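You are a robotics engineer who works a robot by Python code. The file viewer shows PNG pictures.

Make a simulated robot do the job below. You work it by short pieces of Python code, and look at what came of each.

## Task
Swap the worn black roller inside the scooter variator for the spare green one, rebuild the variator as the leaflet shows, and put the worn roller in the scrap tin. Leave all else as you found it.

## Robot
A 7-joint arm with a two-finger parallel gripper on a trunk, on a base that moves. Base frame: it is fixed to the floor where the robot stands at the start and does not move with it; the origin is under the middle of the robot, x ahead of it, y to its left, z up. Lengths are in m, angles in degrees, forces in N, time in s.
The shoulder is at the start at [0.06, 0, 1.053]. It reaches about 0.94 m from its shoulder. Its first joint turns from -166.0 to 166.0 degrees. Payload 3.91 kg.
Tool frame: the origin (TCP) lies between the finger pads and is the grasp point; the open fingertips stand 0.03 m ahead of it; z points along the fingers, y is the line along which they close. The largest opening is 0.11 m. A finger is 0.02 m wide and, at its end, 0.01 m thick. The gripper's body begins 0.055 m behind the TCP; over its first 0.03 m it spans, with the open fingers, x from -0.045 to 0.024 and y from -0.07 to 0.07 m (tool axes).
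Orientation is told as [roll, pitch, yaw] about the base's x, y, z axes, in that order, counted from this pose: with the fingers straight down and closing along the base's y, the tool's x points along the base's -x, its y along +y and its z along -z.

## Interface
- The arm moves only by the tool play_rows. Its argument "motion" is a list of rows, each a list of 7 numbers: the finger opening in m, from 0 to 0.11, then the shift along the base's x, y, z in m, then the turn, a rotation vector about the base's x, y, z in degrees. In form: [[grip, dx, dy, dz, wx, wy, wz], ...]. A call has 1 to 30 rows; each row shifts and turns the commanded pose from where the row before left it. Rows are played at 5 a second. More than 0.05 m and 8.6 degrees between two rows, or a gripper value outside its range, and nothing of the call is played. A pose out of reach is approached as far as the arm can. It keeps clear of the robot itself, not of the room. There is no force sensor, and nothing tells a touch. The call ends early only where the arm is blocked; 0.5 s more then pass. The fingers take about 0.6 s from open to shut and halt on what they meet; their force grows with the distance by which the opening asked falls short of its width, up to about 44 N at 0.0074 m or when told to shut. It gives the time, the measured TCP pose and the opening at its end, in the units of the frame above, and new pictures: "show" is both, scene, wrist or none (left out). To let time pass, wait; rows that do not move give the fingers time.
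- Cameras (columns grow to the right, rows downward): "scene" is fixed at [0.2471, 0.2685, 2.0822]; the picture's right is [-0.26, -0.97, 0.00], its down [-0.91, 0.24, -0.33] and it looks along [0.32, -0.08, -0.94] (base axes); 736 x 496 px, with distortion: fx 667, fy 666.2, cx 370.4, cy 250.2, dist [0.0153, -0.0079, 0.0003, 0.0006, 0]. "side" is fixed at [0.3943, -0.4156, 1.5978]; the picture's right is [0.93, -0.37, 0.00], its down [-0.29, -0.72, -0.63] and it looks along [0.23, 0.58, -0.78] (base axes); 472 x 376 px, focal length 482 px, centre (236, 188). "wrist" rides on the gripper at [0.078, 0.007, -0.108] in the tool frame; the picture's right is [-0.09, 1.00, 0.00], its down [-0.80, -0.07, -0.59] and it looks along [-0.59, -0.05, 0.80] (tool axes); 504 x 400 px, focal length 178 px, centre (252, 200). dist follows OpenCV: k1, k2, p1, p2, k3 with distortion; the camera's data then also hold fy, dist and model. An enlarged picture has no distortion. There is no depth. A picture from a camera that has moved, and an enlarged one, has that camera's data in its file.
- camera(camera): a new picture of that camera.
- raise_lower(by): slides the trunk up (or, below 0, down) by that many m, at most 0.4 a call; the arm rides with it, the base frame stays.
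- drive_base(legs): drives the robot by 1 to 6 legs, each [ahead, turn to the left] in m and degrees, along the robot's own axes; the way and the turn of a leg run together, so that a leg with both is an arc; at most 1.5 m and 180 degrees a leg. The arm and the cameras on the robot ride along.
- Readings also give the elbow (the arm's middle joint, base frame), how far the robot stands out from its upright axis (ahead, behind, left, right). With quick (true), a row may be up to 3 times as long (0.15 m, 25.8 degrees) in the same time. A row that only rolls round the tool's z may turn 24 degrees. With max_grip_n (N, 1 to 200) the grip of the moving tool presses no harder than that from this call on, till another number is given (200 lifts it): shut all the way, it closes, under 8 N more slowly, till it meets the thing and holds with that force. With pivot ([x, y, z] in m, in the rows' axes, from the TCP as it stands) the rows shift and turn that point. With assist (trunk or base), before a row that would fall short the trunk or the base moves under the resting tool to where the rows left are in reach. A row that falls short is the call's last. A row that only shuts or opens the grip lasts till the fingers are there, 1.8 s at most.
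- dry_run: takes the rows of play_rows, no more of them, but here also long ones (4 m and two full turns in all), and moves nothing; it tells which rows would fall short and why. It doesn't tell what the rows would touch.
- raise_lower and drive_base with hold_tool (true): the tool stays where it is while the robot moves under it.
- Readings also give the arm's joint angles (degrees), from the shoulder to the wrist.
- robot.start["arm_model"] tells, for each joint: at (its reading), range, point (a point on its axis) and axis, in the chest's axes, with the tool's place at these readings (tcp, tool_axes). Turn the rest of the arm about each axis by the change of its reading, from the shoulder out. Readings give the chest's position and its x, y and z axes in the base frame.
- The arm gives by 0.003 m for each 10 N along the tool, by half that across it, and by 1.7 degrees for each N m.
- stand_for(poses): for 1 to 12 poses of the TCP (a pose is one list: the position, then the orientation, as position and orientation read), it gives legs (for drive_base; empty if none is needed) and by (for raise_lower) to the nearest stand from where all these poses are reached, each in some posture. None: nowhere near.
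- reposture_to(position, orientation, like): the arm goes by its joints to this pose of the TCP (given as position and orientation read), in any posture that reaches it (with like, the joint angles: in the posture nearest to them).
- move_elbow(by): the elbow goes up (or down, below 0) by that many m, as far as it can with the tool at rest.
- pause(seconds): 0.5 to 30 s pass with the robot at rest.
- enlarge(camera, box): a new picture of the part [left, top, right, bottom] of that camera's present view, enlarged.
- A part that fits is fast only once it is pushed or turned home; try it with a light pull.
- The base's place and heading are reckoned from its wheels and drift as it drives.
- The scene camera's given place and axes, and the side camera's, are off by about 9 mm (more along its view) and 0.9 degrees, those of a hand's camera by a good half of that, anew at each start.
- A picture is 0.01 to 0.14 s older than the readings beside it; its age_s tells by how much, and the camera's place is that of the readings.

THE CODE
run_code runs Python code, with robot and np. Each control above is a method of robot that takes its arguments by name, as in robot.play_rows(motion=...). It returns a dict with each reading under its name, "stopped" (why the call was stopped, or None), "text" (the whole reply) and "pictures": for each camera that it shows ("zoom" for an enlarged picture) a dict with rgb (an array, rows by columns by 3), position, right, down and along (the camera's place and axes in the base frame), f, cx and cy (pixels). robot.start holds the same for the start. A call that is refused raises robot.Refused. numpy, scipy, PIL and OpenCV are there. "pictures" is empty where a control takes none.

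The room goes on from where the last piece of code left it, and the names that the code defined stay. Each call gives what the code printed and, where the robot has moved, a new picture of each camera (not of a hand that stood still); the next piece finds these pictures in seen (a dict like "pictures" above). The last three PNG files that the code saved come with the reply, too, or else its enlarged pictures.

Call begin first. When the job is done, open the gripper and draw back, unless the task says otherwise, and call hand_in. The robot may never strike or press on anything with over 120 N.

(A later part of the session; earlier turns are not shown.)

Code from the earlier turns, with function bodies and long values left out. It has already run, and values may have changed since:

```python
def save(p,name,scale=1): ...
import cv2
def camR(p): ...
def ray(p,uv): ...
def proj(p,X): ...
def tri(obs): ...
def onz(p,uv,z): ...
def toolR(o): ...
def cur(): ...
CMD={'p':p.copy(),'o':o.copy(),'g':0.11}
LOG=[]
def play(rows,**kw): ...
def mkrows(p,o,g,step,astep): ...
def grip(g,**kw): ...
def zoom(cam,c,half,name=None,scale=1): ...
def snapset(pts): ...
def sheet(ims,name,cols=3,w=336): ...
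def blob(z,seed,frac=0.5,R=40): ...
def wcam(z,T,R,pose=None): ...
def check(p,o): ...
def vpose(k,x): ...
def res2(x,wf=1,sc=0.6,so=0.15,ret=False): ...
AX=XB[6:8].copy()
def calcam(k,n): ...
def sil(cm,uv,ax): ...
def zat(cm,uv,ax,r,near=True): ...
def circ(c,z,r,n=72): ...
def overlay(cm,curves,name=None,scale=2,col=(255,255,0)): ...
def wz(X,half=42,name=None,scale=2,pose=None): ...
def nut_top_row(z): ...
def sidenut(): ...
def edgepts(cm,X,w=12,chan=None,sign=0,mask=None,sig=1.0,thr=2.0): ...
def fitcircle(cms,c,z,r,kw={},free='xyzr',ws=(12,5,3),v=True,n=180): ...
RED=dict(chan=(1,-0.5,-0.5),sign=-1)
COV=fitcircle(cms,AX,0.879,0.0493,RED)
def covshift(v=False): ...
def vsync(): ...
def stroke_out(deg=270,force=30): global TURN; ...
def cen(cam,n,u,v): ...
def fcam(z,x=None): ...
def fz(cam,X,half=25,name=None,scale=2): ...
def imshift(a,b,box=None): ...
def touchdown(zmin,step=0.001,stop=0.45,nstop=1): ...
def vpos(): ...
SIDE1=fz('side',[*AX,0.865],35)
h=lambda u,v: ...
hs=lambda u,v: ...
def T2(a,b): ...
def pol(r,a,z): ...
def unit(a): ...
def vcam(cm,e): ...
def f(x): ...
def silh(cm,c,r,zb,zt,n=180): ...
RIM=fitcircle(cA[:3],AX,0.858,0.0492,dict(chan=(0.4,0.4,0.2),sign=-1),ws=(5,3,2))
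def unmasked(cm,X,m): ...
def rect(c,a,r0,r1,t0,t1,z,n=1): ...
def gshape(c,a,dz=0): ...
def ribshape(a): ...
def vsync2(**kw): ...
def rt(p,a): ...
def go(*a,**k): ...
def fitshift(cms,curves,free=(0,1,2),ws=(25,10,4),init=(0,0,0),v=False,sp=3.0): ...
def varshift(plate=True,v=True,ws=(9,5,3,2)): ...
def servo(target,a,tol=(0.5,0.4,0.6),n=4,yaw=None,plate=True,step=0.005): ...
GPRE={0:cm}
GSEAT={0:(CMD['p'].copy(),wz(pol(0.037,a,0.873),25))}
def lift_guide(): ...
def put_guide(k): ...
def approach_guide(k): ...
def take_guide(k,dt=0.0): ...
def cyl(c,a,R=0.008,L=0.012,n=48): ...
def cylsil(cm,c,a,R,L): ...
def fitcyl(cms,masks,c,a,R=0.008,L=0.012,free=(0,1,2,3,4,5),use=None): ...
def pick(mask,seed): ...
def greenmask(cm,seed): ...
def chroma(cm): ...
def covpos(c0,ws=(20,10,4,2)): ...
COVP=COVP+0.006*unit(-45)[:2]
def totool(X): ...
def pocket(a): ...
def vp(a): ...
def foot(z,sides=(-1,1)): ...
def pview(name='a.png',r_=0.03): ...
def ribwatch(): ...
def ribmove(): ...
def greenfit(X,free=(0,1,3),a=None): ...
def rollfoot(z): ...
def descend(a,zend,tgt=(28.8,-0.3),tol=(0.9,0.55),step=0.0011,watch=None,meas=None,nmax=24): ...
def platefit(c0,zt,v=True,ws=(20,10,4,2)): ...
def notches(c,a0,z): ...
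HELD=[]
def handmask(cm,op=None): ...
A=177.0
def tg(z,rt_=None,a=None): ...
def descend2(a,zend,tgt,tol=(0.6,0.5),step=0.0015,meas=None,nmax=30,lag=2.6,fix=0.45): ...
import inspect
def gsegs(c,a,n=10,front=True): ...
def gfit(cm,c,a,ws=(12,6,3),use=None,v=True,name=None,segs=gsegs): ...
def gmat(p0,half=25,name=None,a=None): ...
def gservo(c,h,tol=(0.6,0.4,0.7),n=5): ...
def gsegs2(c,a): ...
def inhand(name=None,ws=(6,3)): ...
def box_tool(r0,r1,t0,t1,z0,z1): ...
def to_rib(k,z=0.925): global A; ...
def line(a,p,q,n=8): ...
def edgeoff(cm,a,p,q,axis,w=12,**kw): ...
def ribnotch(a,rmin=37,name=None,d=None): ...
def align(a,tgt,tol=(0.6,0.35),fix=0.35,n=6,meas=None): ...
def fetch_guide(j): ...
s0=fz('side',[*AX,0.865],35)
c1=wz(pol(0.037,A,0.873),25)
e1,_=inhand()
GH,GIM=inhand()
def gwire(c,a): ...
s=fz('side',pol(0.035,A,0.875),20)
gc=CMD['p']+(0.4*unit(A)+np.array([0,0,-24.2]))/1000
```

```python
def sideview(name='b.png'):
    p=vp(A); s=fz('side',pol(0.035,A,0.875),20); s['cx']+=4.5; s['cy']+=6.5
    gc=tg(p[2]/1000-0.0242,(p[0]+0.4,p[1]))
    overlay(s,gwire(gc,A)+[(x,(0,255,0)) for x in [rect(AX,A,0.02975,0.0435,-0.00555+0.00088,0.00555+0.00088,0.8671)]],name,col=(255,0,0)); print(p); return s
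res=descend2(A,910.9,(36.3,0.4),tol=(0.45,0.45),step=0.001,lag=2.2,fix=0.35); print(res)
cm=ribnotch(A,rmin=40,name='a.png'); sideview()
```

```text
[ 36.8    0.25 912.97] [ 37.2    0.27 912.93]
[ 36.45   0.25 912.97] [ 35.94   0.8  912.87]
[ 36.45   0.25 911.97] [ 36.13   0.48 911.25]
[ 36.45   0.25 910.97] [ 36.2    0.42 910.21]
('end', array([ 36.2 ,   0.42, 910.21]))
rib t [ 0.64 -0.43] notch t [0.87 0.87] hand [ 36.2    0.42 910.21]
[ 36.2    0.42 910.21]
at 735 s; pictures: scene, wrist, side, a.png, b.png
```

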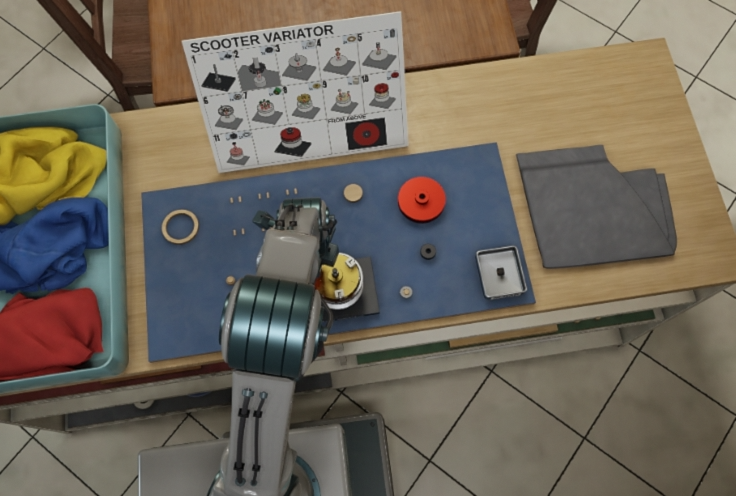

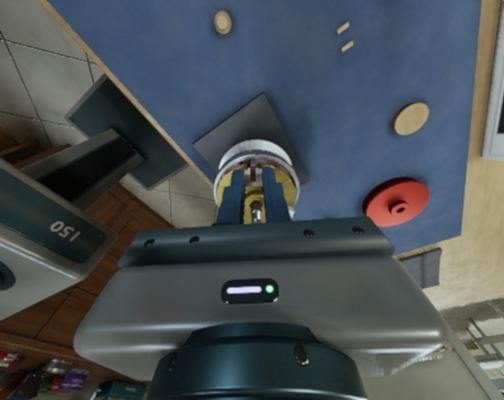

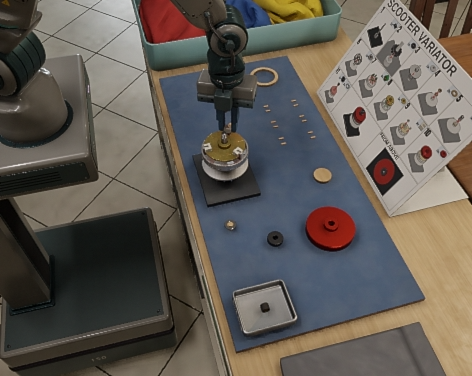

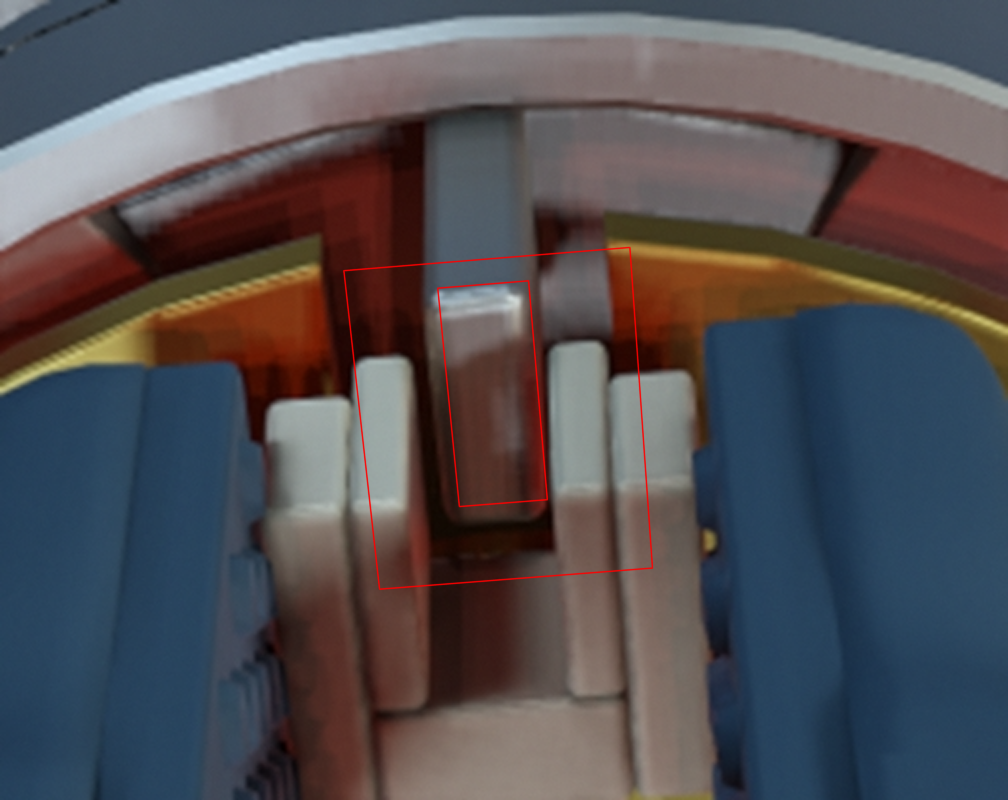

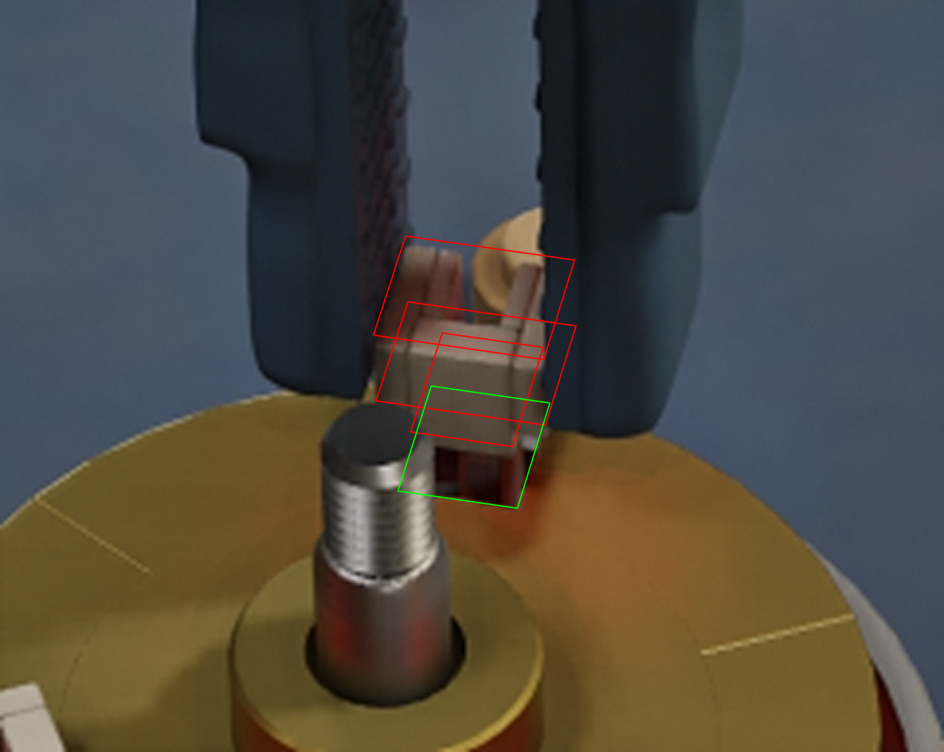

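```python
res=descend2(A,906.6,(36.5,0.5),tol=(0.6,0.45),step=0.001,lag=2.2,fix=0.35); print(res)
if res[0]=='end':
    align(A,(37.3,0.75),tol=(0.35,0.4),n=6)
cm=ribnotch(A,rmin=40.5,name='a.png'); sideview(); inhand()
```

```text
[ 36.45   0.25 909.97] [ 36.22   0.4  909.05]
[ 36.45   0.25 908.97] [ 36.22   0.34 907.92]
[ 36.45   0.25 907.97] [ 36.28   0.35 906.91]
[ 36.45   0.25 906.97] [ 36.2    0.63 906.39]
('end', array([ 36.2 ,   0.63, 906.39]))
[ 36.8    0.25 906.97] [ 36.17   0.61 906.38]
[ 37.15   0.25 906.97] [ 37.18   0.91 906.27]
rib t [0.84 0.04] notch t [0.47 0.78] hand [ 37.18   0.91 906.26]
[ 37.18   0.91 906.26]
in hand r,t,z [  0.34  -0.01 -24.33] ang -0.6
at 741 s; pictures: scene, wrist, side, a.png, b.png
```

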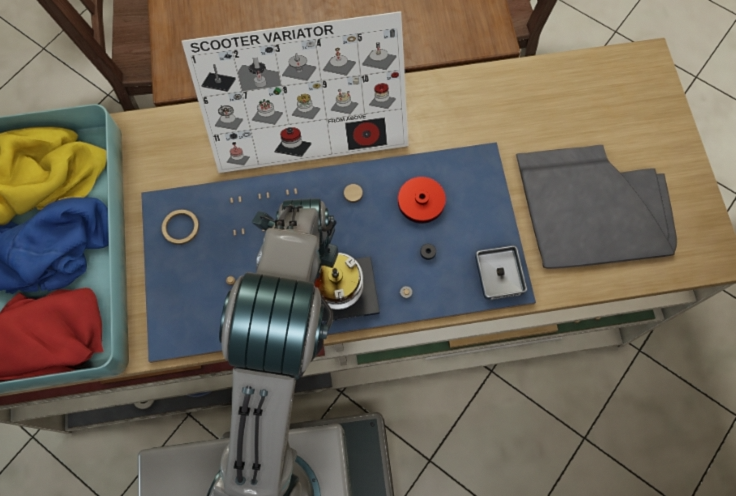

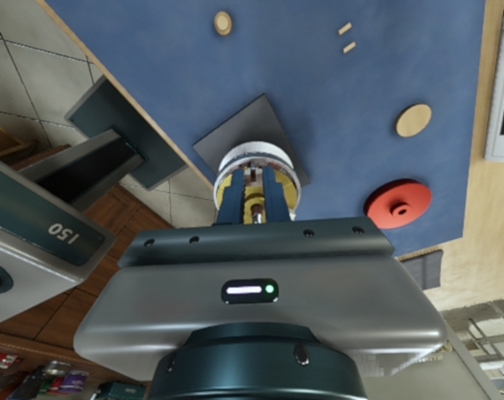

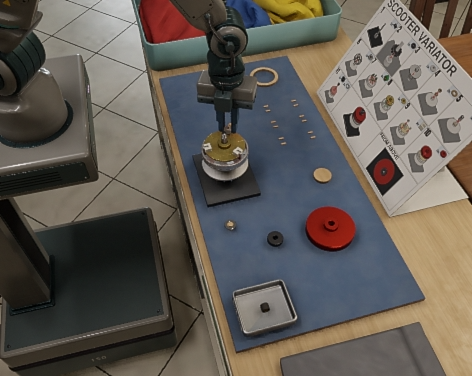

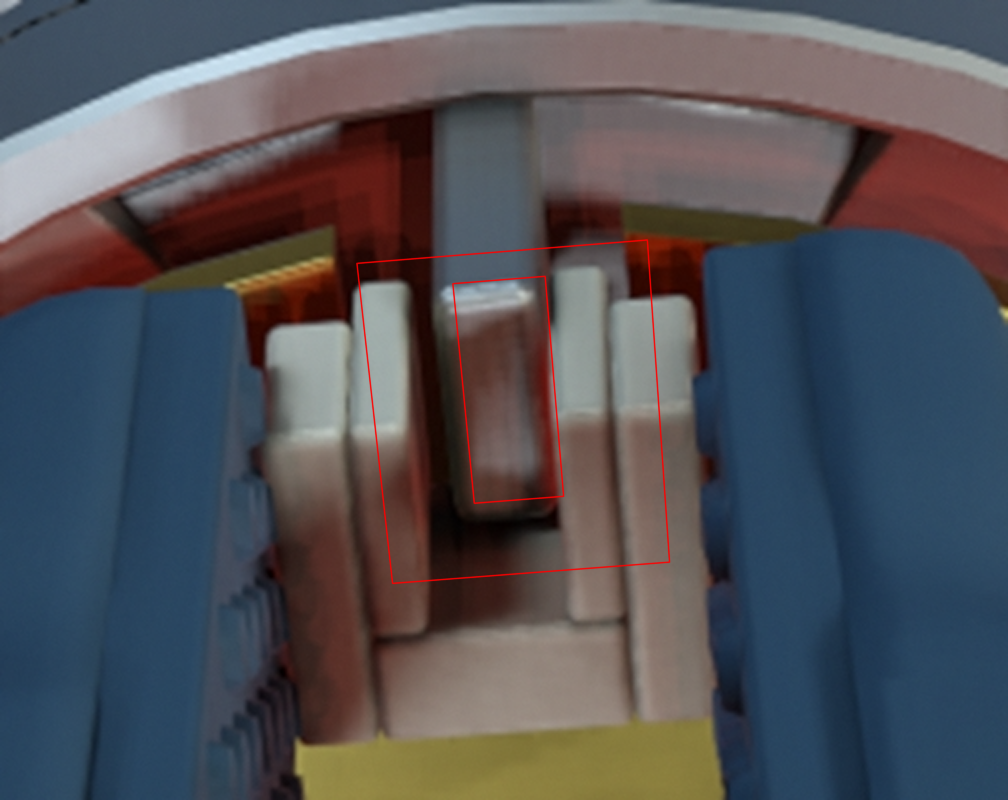

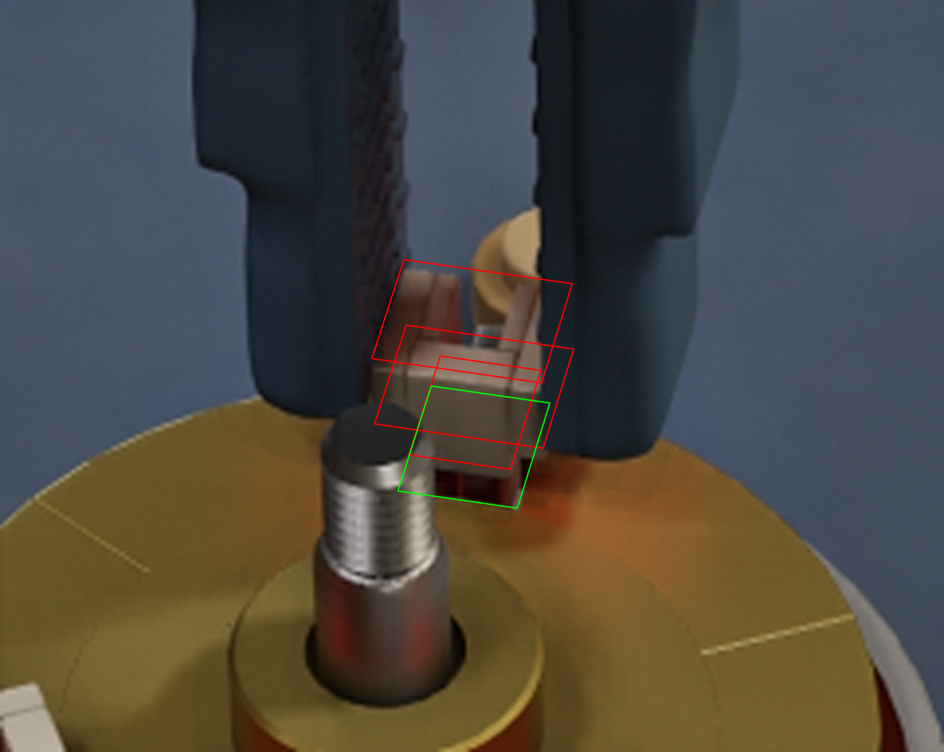

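```python
res=descend2(A,902.6,(37.2,0.8),tol=(0.45,0.5),step=0.001,lag=2.0,fix=0.35); print(res)
cm=ribnotch(A,rmin=40.5,name='a.png'); sideview(); inhand()
```

```text
[ 37.15   0.25 905.97] [ 37.24   0.89 905.23]
[ 37.15   0.25 904.97] [ 37.22   0.82 904.08]
[ 37.15   0.25 903.97] [ 37.31   0.8  903.03]
[ 37.15   0.25 902.97] [ 36.48   0.43 901.96]
[ 37.5    0.25 902.97] [ 37.39   0.74 901.89]
('end', array([ 37.39,   0.74, 901.89]))
rib t [ 0.82 -0.1 ] notch t [0.16  nan] hand [ 37.39   0.74 901.89]
[ 37.39   0.74 901.88]
in hand r,t,z [  0.51  -0.05 -24.03] ang -0.6
at 746 s; pictures: scene, wrist, side, a.png, b.png
```

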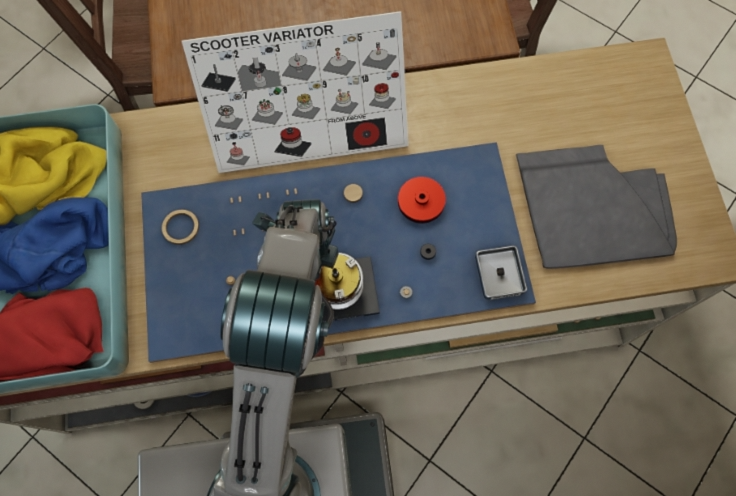

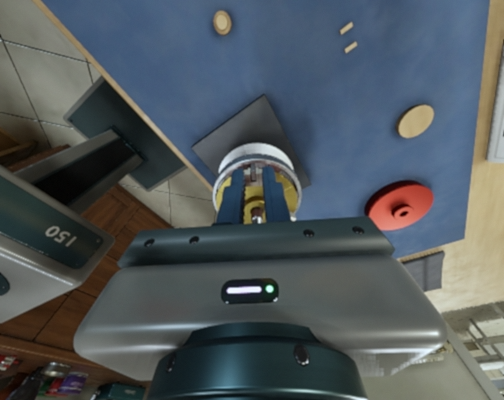

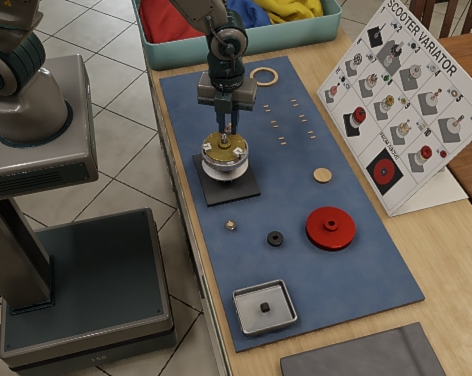

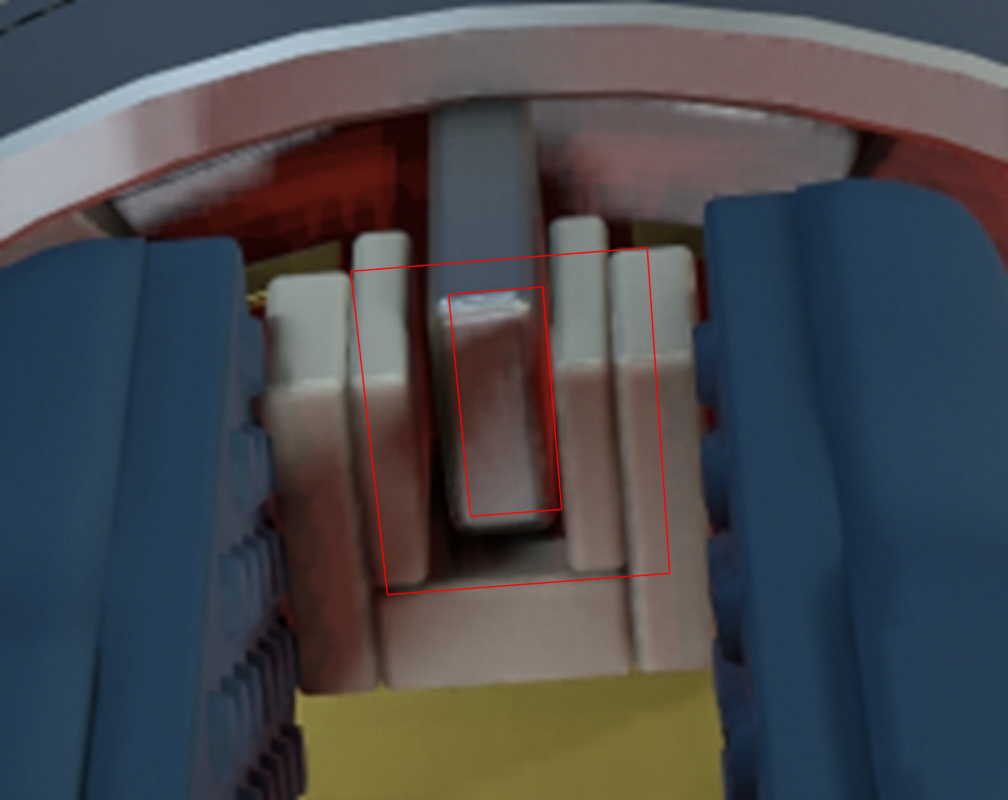

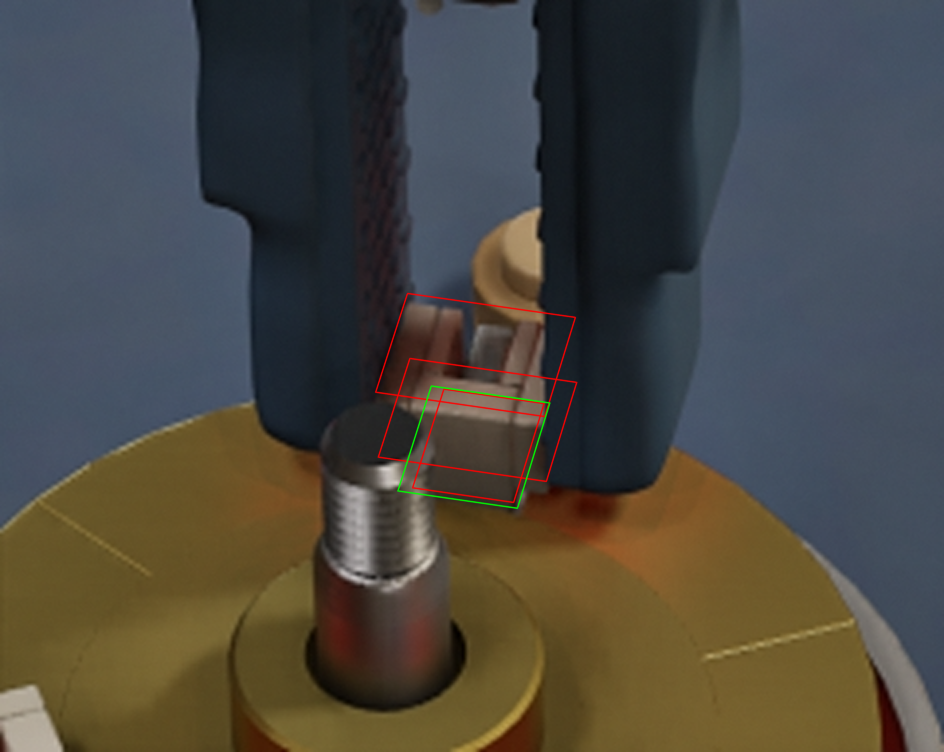

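```python
go(d=[0,0,-0.001],hold=3,v=False); p=vp(A); print(p)
if p[2]>901.0: go(d=[0,0,-0.0006],hold=3,v=False); print(vp(A))
s0=fz('side',[*AX,0.865],35)
grip(0.026); HELD[:]=[]
c1=wz(pol(0.037,A,0.873),25)
go(d=[0,0,0.015],step=0.005,hold=3); cm=vsync2(plate=False)
sheet([GPRE[0],c1],'b.png',cols=2,w=600)
go([CMD['p'][0],CMD['p'][1],0.965],v=False)
go([0.74,0.06,0.965],yaw=-3,v=False,hold=2)
s=fz('side',[*AX,0.865],35)
sheet([s0,overlay(s,gshape(AX,177)+gshape(AX,-63)+gshape(AX,57),col=(255,0,0))],'a.png',cols=2,w=800)
fz('scene',[*AX,0.87],40,'c.png')
```

```text
[ 37.49   0.69 900.9 ]
grip 0.026 -> 0.0265 err mm [ 0.8  2.5 -2.6] None
cmd [0.649  0.2778 0.917 ] [   0.    0. -123.] err mm [-0.4  3.1 -2.4] [-0.1 -0.2  0.2] open 0.0265 j7 111.5
fit shift mm [ 1.03 -1.58  0.4 ] inl 99 / 103
at 754 s; pictures: scene, wrist, side, b.png, a.png, c.png
```

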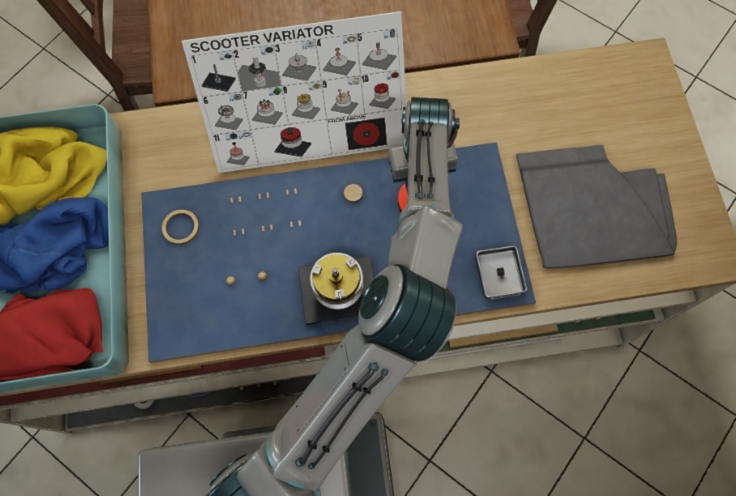

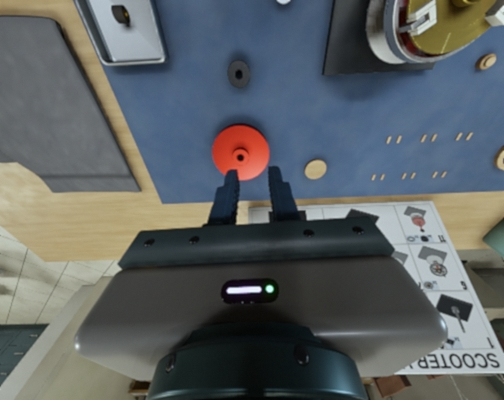

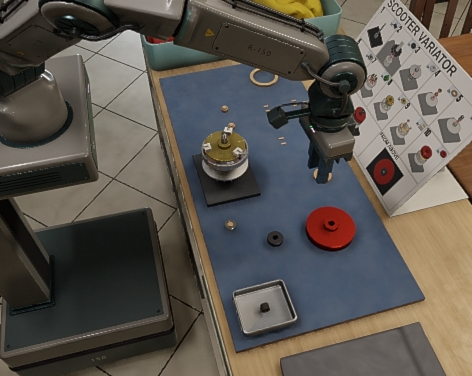

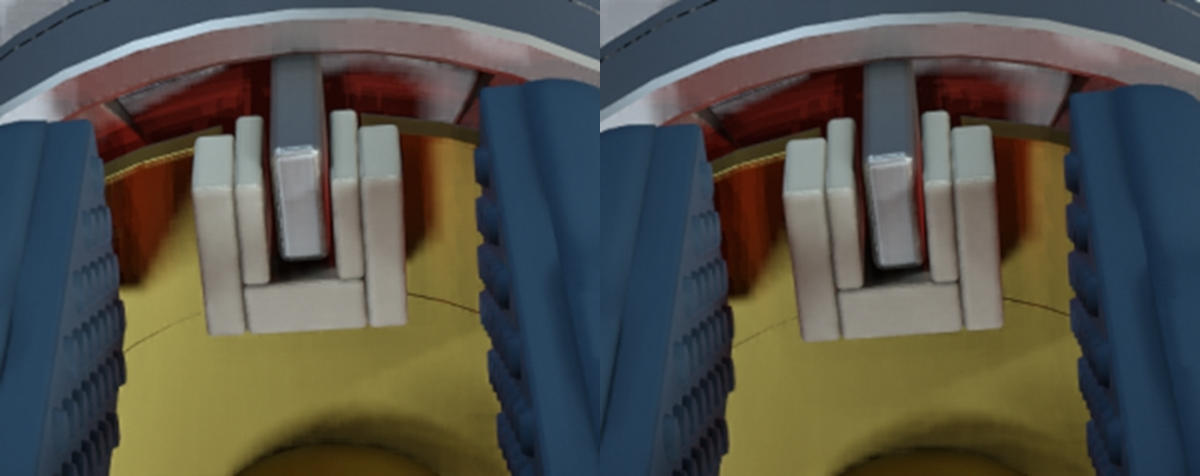

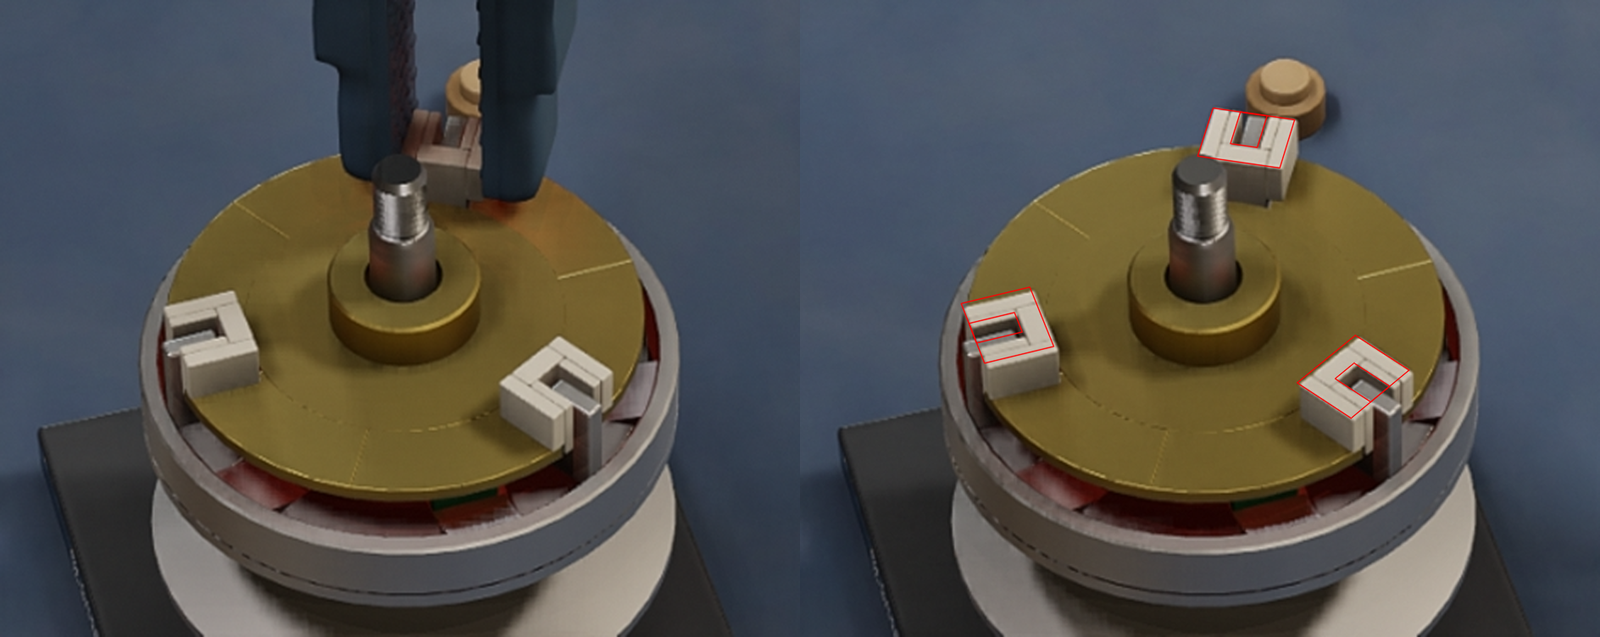

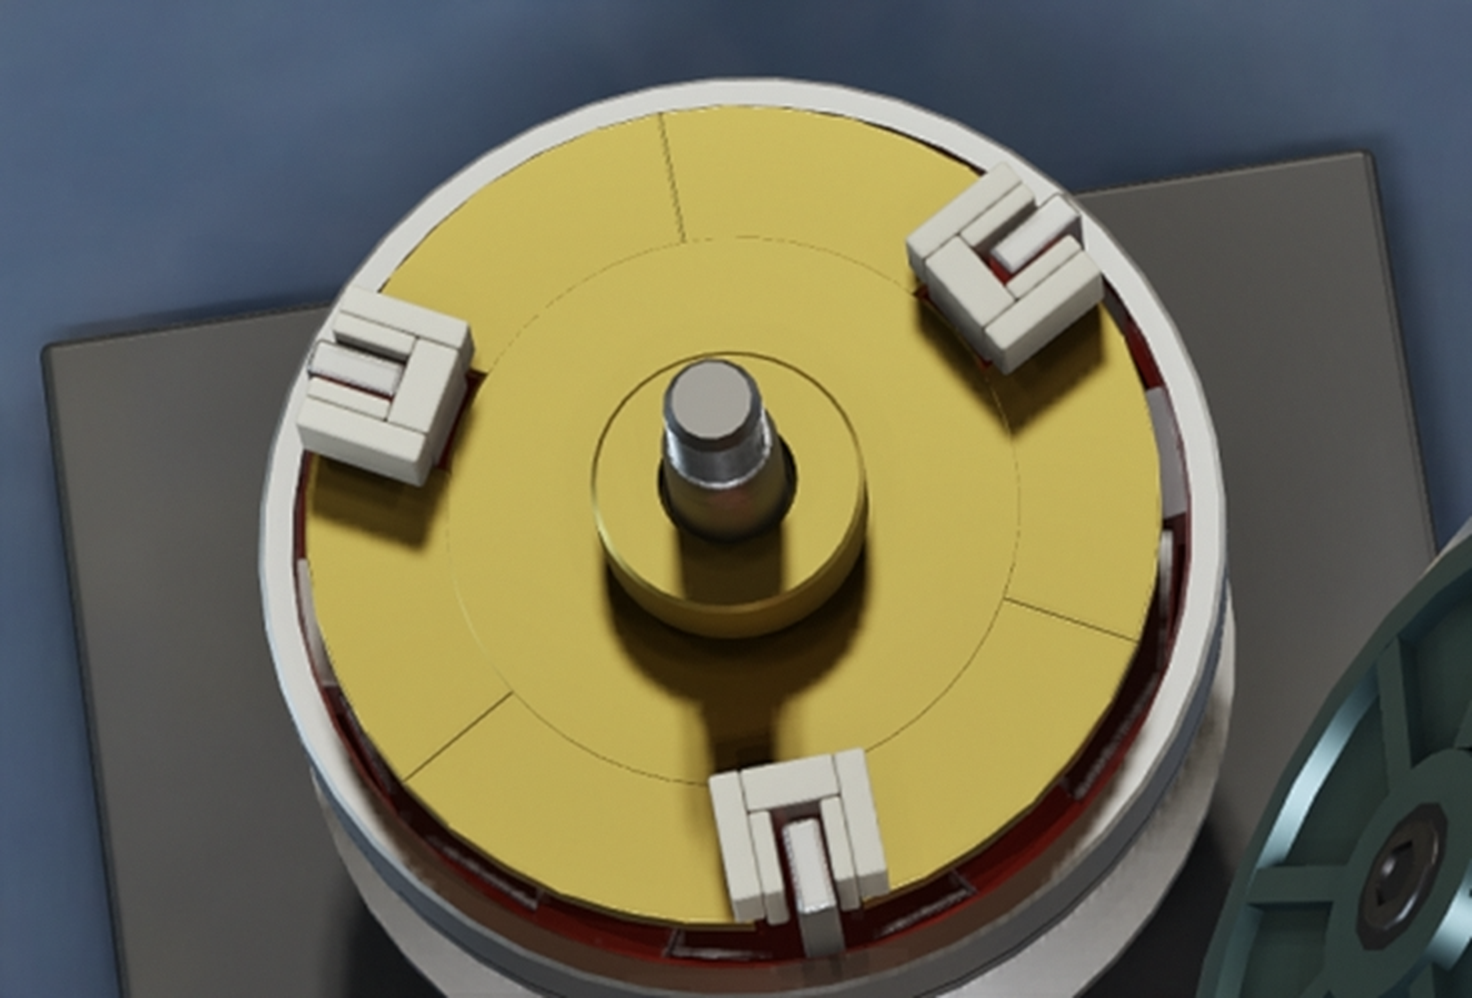

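```python
for k in GSEAT: print(k,[ (x if not isinstance(x,dict) else (x['rgb'].shape,np.round(x['position'],2),round(x['f']))) for x in GSEAT[k]])
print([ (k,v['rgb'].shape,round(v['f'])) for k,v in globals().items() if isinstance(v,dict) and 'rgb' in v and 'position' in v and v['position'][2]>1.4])
s=fz('side',pol(0.037,57,0.872),14,'a.png')
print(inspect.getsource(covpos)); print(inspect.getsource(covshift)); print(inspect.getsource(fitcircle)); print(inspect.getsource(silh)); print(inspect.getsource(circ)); print(COV,COVP,RIM)
```

```text
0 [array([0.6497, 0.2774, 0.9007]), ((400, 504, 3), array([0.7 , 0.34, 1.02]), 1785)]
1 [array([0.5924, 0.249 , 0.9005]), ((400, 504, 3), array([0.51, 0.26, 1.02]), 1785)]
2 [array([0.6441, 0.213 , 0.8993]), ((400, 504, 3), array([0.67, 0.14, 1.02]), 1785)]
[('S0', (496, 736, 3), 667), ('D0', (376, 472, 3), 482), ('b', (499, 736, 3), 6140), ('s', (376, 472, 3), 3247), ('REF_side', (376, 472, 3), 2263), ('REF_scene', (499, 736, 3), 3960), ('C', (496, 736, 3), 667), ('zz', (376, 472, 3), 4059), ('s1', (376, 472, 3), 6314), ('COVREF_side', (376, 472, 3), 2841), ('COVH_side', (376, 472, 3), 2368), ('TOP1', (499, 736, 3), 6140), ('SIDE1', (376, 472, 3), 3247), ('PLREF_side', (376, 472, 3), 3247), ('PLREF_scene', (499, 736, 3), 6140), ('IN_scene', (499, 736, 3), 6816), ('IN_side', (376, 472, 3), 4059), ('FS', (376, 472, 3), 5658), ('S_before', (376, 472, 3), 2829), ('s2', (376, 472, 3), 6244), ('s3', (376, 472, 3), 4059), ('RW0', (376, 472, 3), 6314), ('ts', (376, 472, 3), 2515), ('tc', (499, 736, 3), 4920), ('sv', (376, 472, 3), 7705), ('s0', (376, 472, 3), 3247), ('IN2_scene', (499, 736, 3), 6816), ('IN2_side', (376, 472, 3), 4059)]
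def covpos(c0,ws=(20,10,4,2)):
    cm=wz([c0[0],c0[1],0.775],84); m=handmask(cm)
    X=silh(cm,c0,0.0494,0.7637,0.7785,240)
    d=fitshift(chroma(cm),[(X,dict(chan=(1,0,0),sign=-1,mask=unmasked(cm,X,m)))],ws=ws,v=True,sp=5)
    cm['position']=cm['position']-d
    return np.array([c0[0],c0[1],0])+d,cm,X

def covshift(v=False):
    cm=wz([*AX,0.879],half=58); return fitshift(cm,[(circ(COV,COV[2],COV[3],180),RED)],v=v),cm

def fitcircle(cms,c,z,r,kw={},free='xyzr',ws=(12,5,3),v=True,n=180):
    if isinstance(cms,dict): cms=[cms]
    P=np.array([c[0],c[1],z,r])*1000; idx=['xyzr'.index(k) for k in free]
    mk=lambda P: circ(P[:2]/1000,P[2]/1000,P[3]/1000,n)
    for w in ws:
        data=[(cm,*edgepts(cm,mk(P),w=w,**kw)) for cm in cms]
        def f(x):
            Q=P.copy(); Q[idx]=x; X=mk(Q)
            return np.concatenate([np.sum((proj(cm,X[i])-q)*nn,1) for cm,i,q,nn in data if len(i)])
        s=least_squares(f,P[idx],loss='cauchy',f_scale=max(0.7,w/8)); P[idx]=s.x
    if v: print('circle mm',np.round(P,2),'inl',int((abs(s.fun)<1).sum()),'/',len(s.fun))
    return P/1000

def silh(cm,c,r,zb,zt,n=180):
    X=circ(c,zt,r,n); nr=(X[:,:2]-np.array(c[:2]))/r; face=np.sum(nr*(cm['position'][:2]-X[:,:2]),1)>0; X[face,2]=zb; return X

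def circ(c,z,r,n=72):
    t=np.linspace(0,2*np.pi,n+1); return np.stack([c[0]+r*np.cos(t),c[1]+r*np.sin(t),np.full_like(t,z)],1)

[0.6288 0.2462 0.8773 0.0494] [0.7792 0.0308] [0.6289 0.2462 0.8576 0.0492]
at 754 s; pictures: a.png
```

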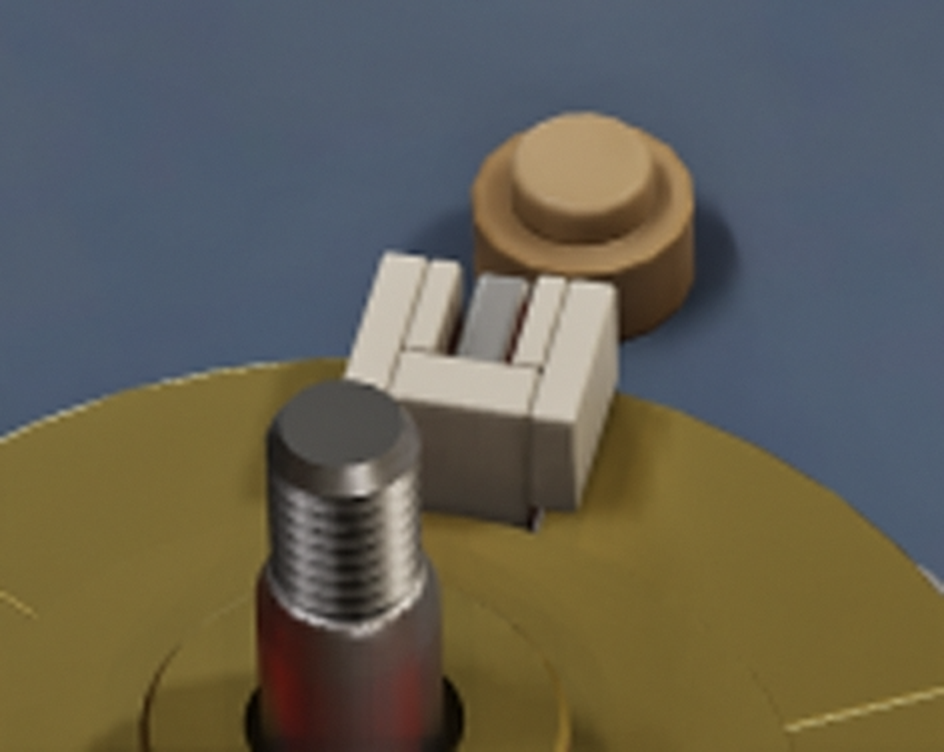

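```python
s=fz('side',[*AX,0.865],35)
print(SIDE1['cx'],SIDE1['cy'],s['cx'],s['cy'])
def warp_to(src,dst):
    k=dst['f']/src['f']; M=np.array([[k,0,dst['cx']-k*src['cx']+0.5*(k-1)],[0,k,dst['cy']-k*src['cy']+0.5*(k-1)]])
    return cv2.warpAffine(src['rgb'],M,(dst['rgb'].shape[1],dst['rgb'].shape[0]),flags=cv2.INTER_CUBIC)
o=warp_to(SIDE1,s)
sheet([o,s,(o//2+s['rgb']//2)],'a.png',cols=3,w=600)
sheet([o[40:150,210:340].copy(),s['rgb'][40:150,210:340].copy()],'b.png',cols=2,w=650)
```

```text
316.9 474.6 316.9 474.6
at 754 s; pictures: a.png, b.png
```

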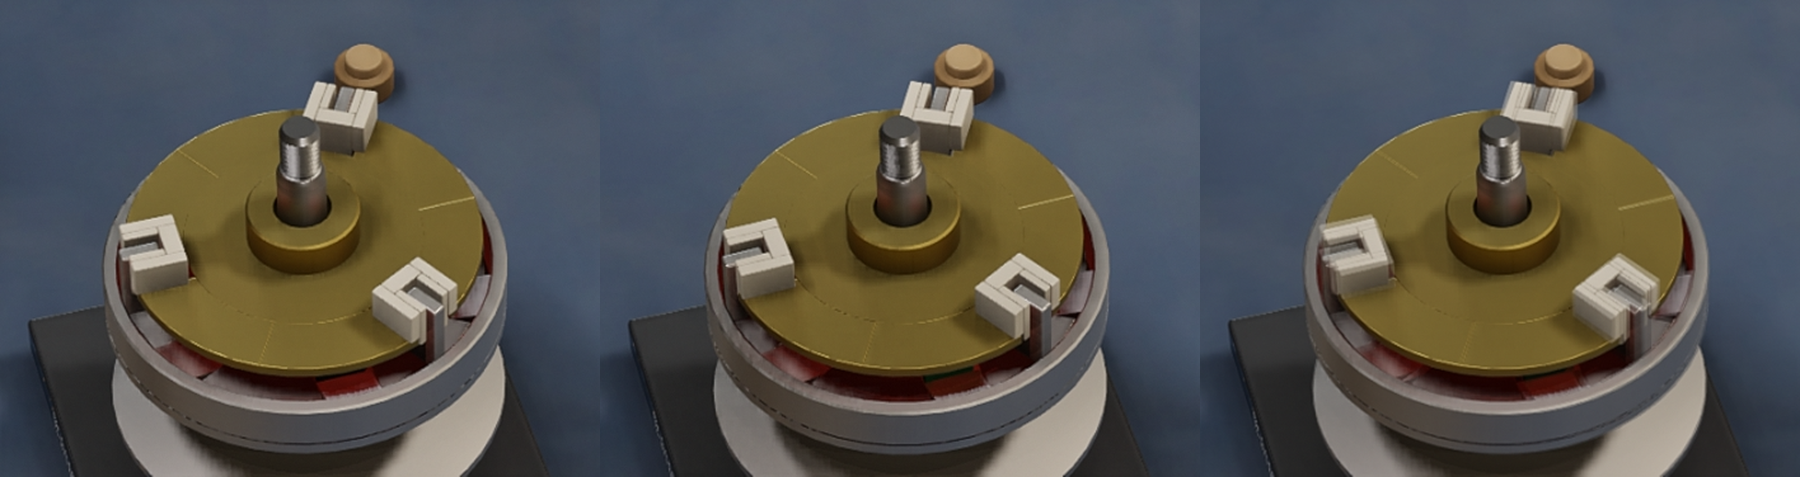

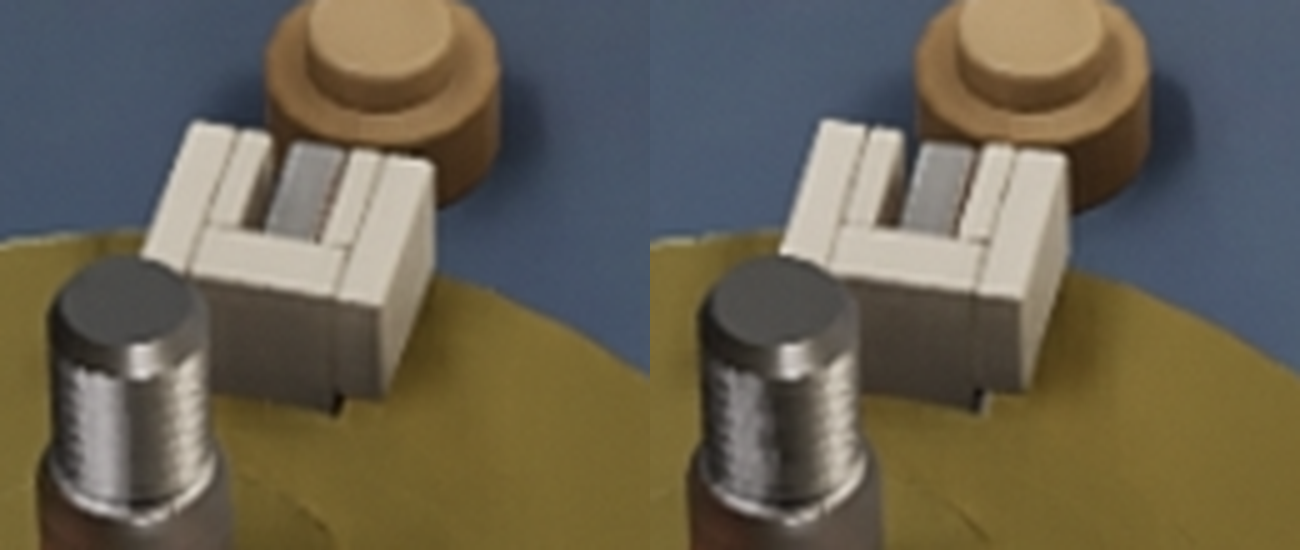

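```python
for i,(p,o,mp,mo) in enumerate(LOG):
    if np.hypot(p[0]-0.78,p[1]-0.032)<0.03 and p[2]<0.9:
        print(i,p,o)
        last=i
first=[i for i,(p,o,mp,mo) in enumerate(LOG) if np.hypot(p[0]-0.78,p[1]-0.032)<0.03 and p[2]<0.9][0]
for i in range(first-16,first): print(i,LOG[i][0],LOG[i][1])
```

```text
92 [0.775 0.035 0.84 ] [  0.   0. -20.]
93 [0.775 0.035 0.819] [  0.   0. -20.]
94 [0.775  0.035  0.8175] [  0.   0. -20.]
95 [0.775 0.035 0.816] [  0.   0. -20.]
96 [0.775  0.035  0.8145] [  0.   0. -20.]
97 [0.775 0.035 0.813] [  0.   0. -20.]
98 [0.775  0.035  0.8115] [  0.   0. -20.]
99 [0.775 0.035 0.81 ] [  0.   0. -20.]
100 [0.775  0.035  0.8085] [  0.   0. -20.]
101 [0.775 0.035 0.811] [  0.   0. -20.]
102 [0.775 0.035 0.841] [  0.   0. -20.]
76 [0.5918 0.1149 0.96  ] [ 0.  0. 90.]
77 [0.5918 0.1149 0.84  ] [ 0.  0. 90.]
78 [0.5918 0.1149 0.818 ] [ 0.  0. 90.]
79 [0.5926 0.1149 0.808 ] [ 0.  0. 90.]
80 [0.5931 0.1144 0.8045] [ 0.  0. 90.]
81 [0.5927 0.1144 0.802 ] [ 0.  0. 90.]
82 [0.5927 0.1144 0.8002] [ 0.  0. 90.]
83 [0.5927 0.1144 0.8302] [ 0.  0. 90.]
84 [0.5918 0.1149 0.96  ] [ 0.  0. 90.]
85 [0.6288 0.2463 0.96  ] [  0.   0. -80.]
86 [0.6288 0.2463 0.925 ] [  0.   0. -80.]
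87 [0.6288 0.2463 0.9105] [  0.   0. -80.]
88 [0.6288 0.2463 0.9185] [  0.   0. -80.]
89 [0.6288 0.2463 0.9385] [  0.   0. -80.]
90 [0.6288 0.2463 0.9735] [  0.   0. -80.]
91 [0.775 0.035 0.975] [  0.   0. -20.]
at 754 s; pictures: none, as the robot has not moved
```

```python
CMD['p']=0.5*(CMD['p']+cur()[0])
go([*COVP,0.90],yaw=-20,g=0.05,v=False); go([*COVP,0.845],hold=3)
c,cm,X=covpos(COVP); print(c)
overlay(cm,[X,circ(COVP,0.7887,0.0147),circ(COVP,0.7887,0.0068)],'a.png',col=(0,255,0))
```

```text
cmd [0.7792 0.0308 0.845 ] [  0.   0. -20.] err mm [-2.8  1.4 -0.5] [-0.3  0.   0.1] open 0.0503 j7 0.7
fit shift mm [1.63 0.25 4.46] inl 170 / 173
[0.7809 0.031  0.0045]
at 756 s; pictures: scene, wrist, side, a.png
```

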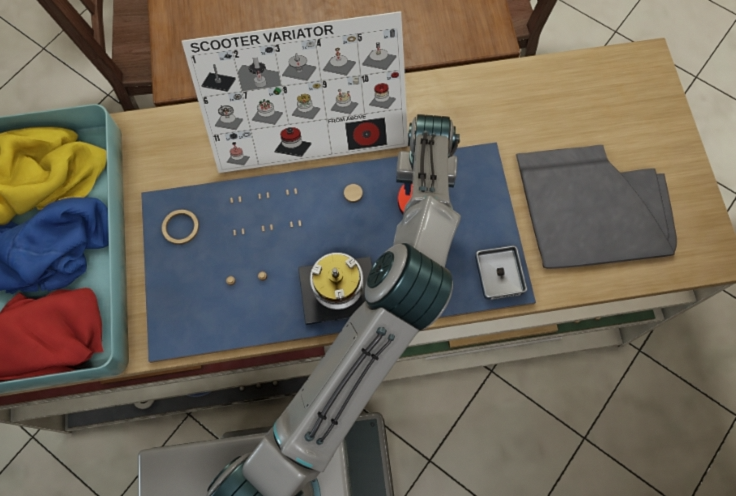

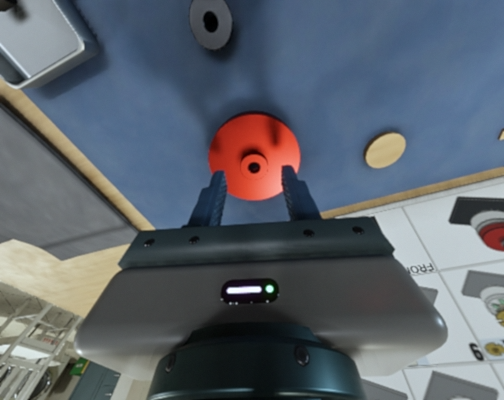

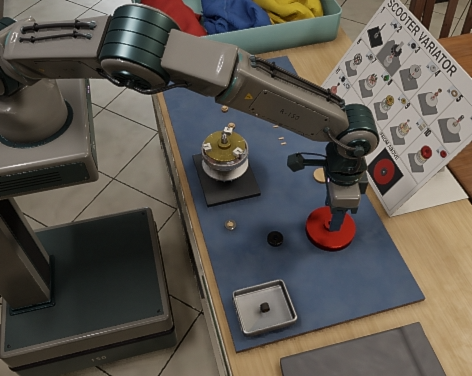

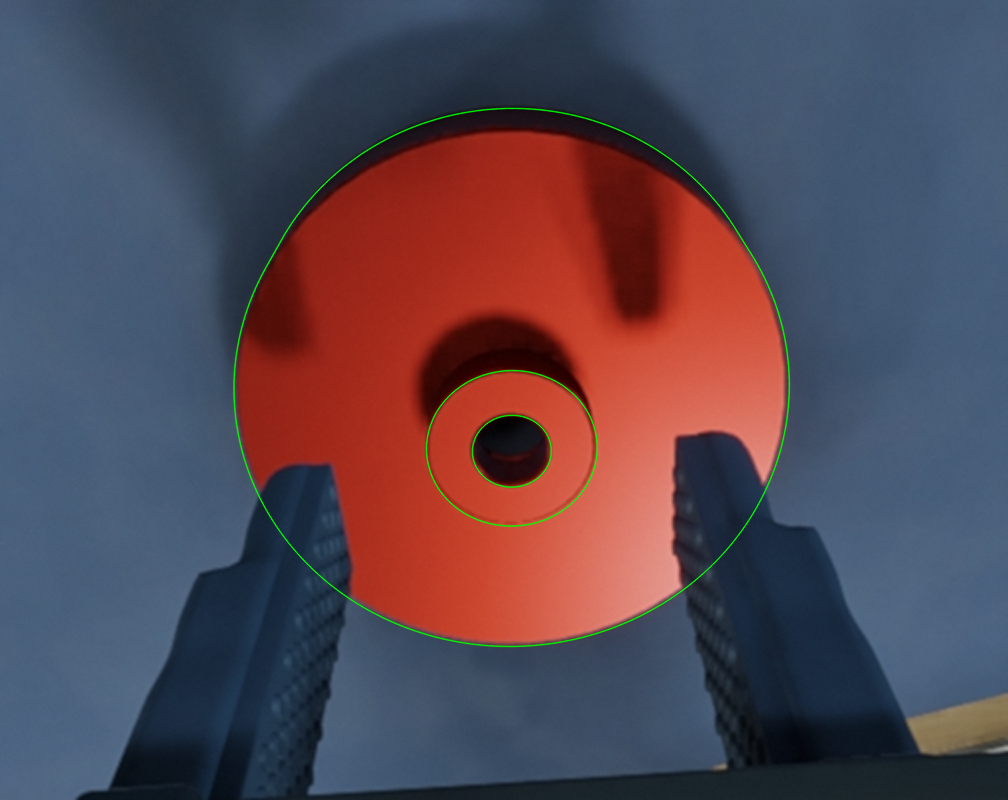

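```python
def covtop(c,name=None,v=False,ws=(14,6,3)):
    cm=wz(c,66); m=handmask(cm); X=circ(c,c[2],COV[3],240)
    d=fitshift(cm,[(X,dict(**RED,mask=unmasked(cm,X,m)))],ws=ws,v=v,sp=5)
    if name: overlay(cm,[X+d,circ(c+d,c[2]+d[2]+0.01035,0.0147),circ(c+d,c[2]+d[2]+0.01035,0.0068)],name,col=(0,255,0))
    return c+d
CZ=0.03275
c=covtop(np.array([0.7815,0.031,0.7795]),v=True); print(c)
for h,n,tol in ((CZ+0.012,2,1.0),(CZ+0.0005,5,0.5)):
    for i in range(n):
        go(c+[0,0,h],step=0.006,hold=3,v=False); c=covtop(c,'a.png'); e=(CMD['p']-c-[0,0,h])*1000; print(h,np.round(e,2))
        if np.all(abs(e)<=[tol,tol,tol+0.2]): break
print(CMD['p'],cur())
fz('side',c,40,'b.png')
```

```text
fit shift mm [ 0.09 -0.35  1.54] inl 178 / 182
[0.7816 0.0306 0.781 ]
0.04475 [ 0.7   0.16 -0.12]
0.03325 [ 0.81 -0.99  0.07]
0.03325 [ 0.18  0.19 -0.25]
[0.7801 0.0315 0.8143] (array([0.779 , 0.0326, 0.8131]), array([ -0.3,   0. , -19.9]))
at 760 s; pictures: scene, wrist, side, a.png, b.png
```

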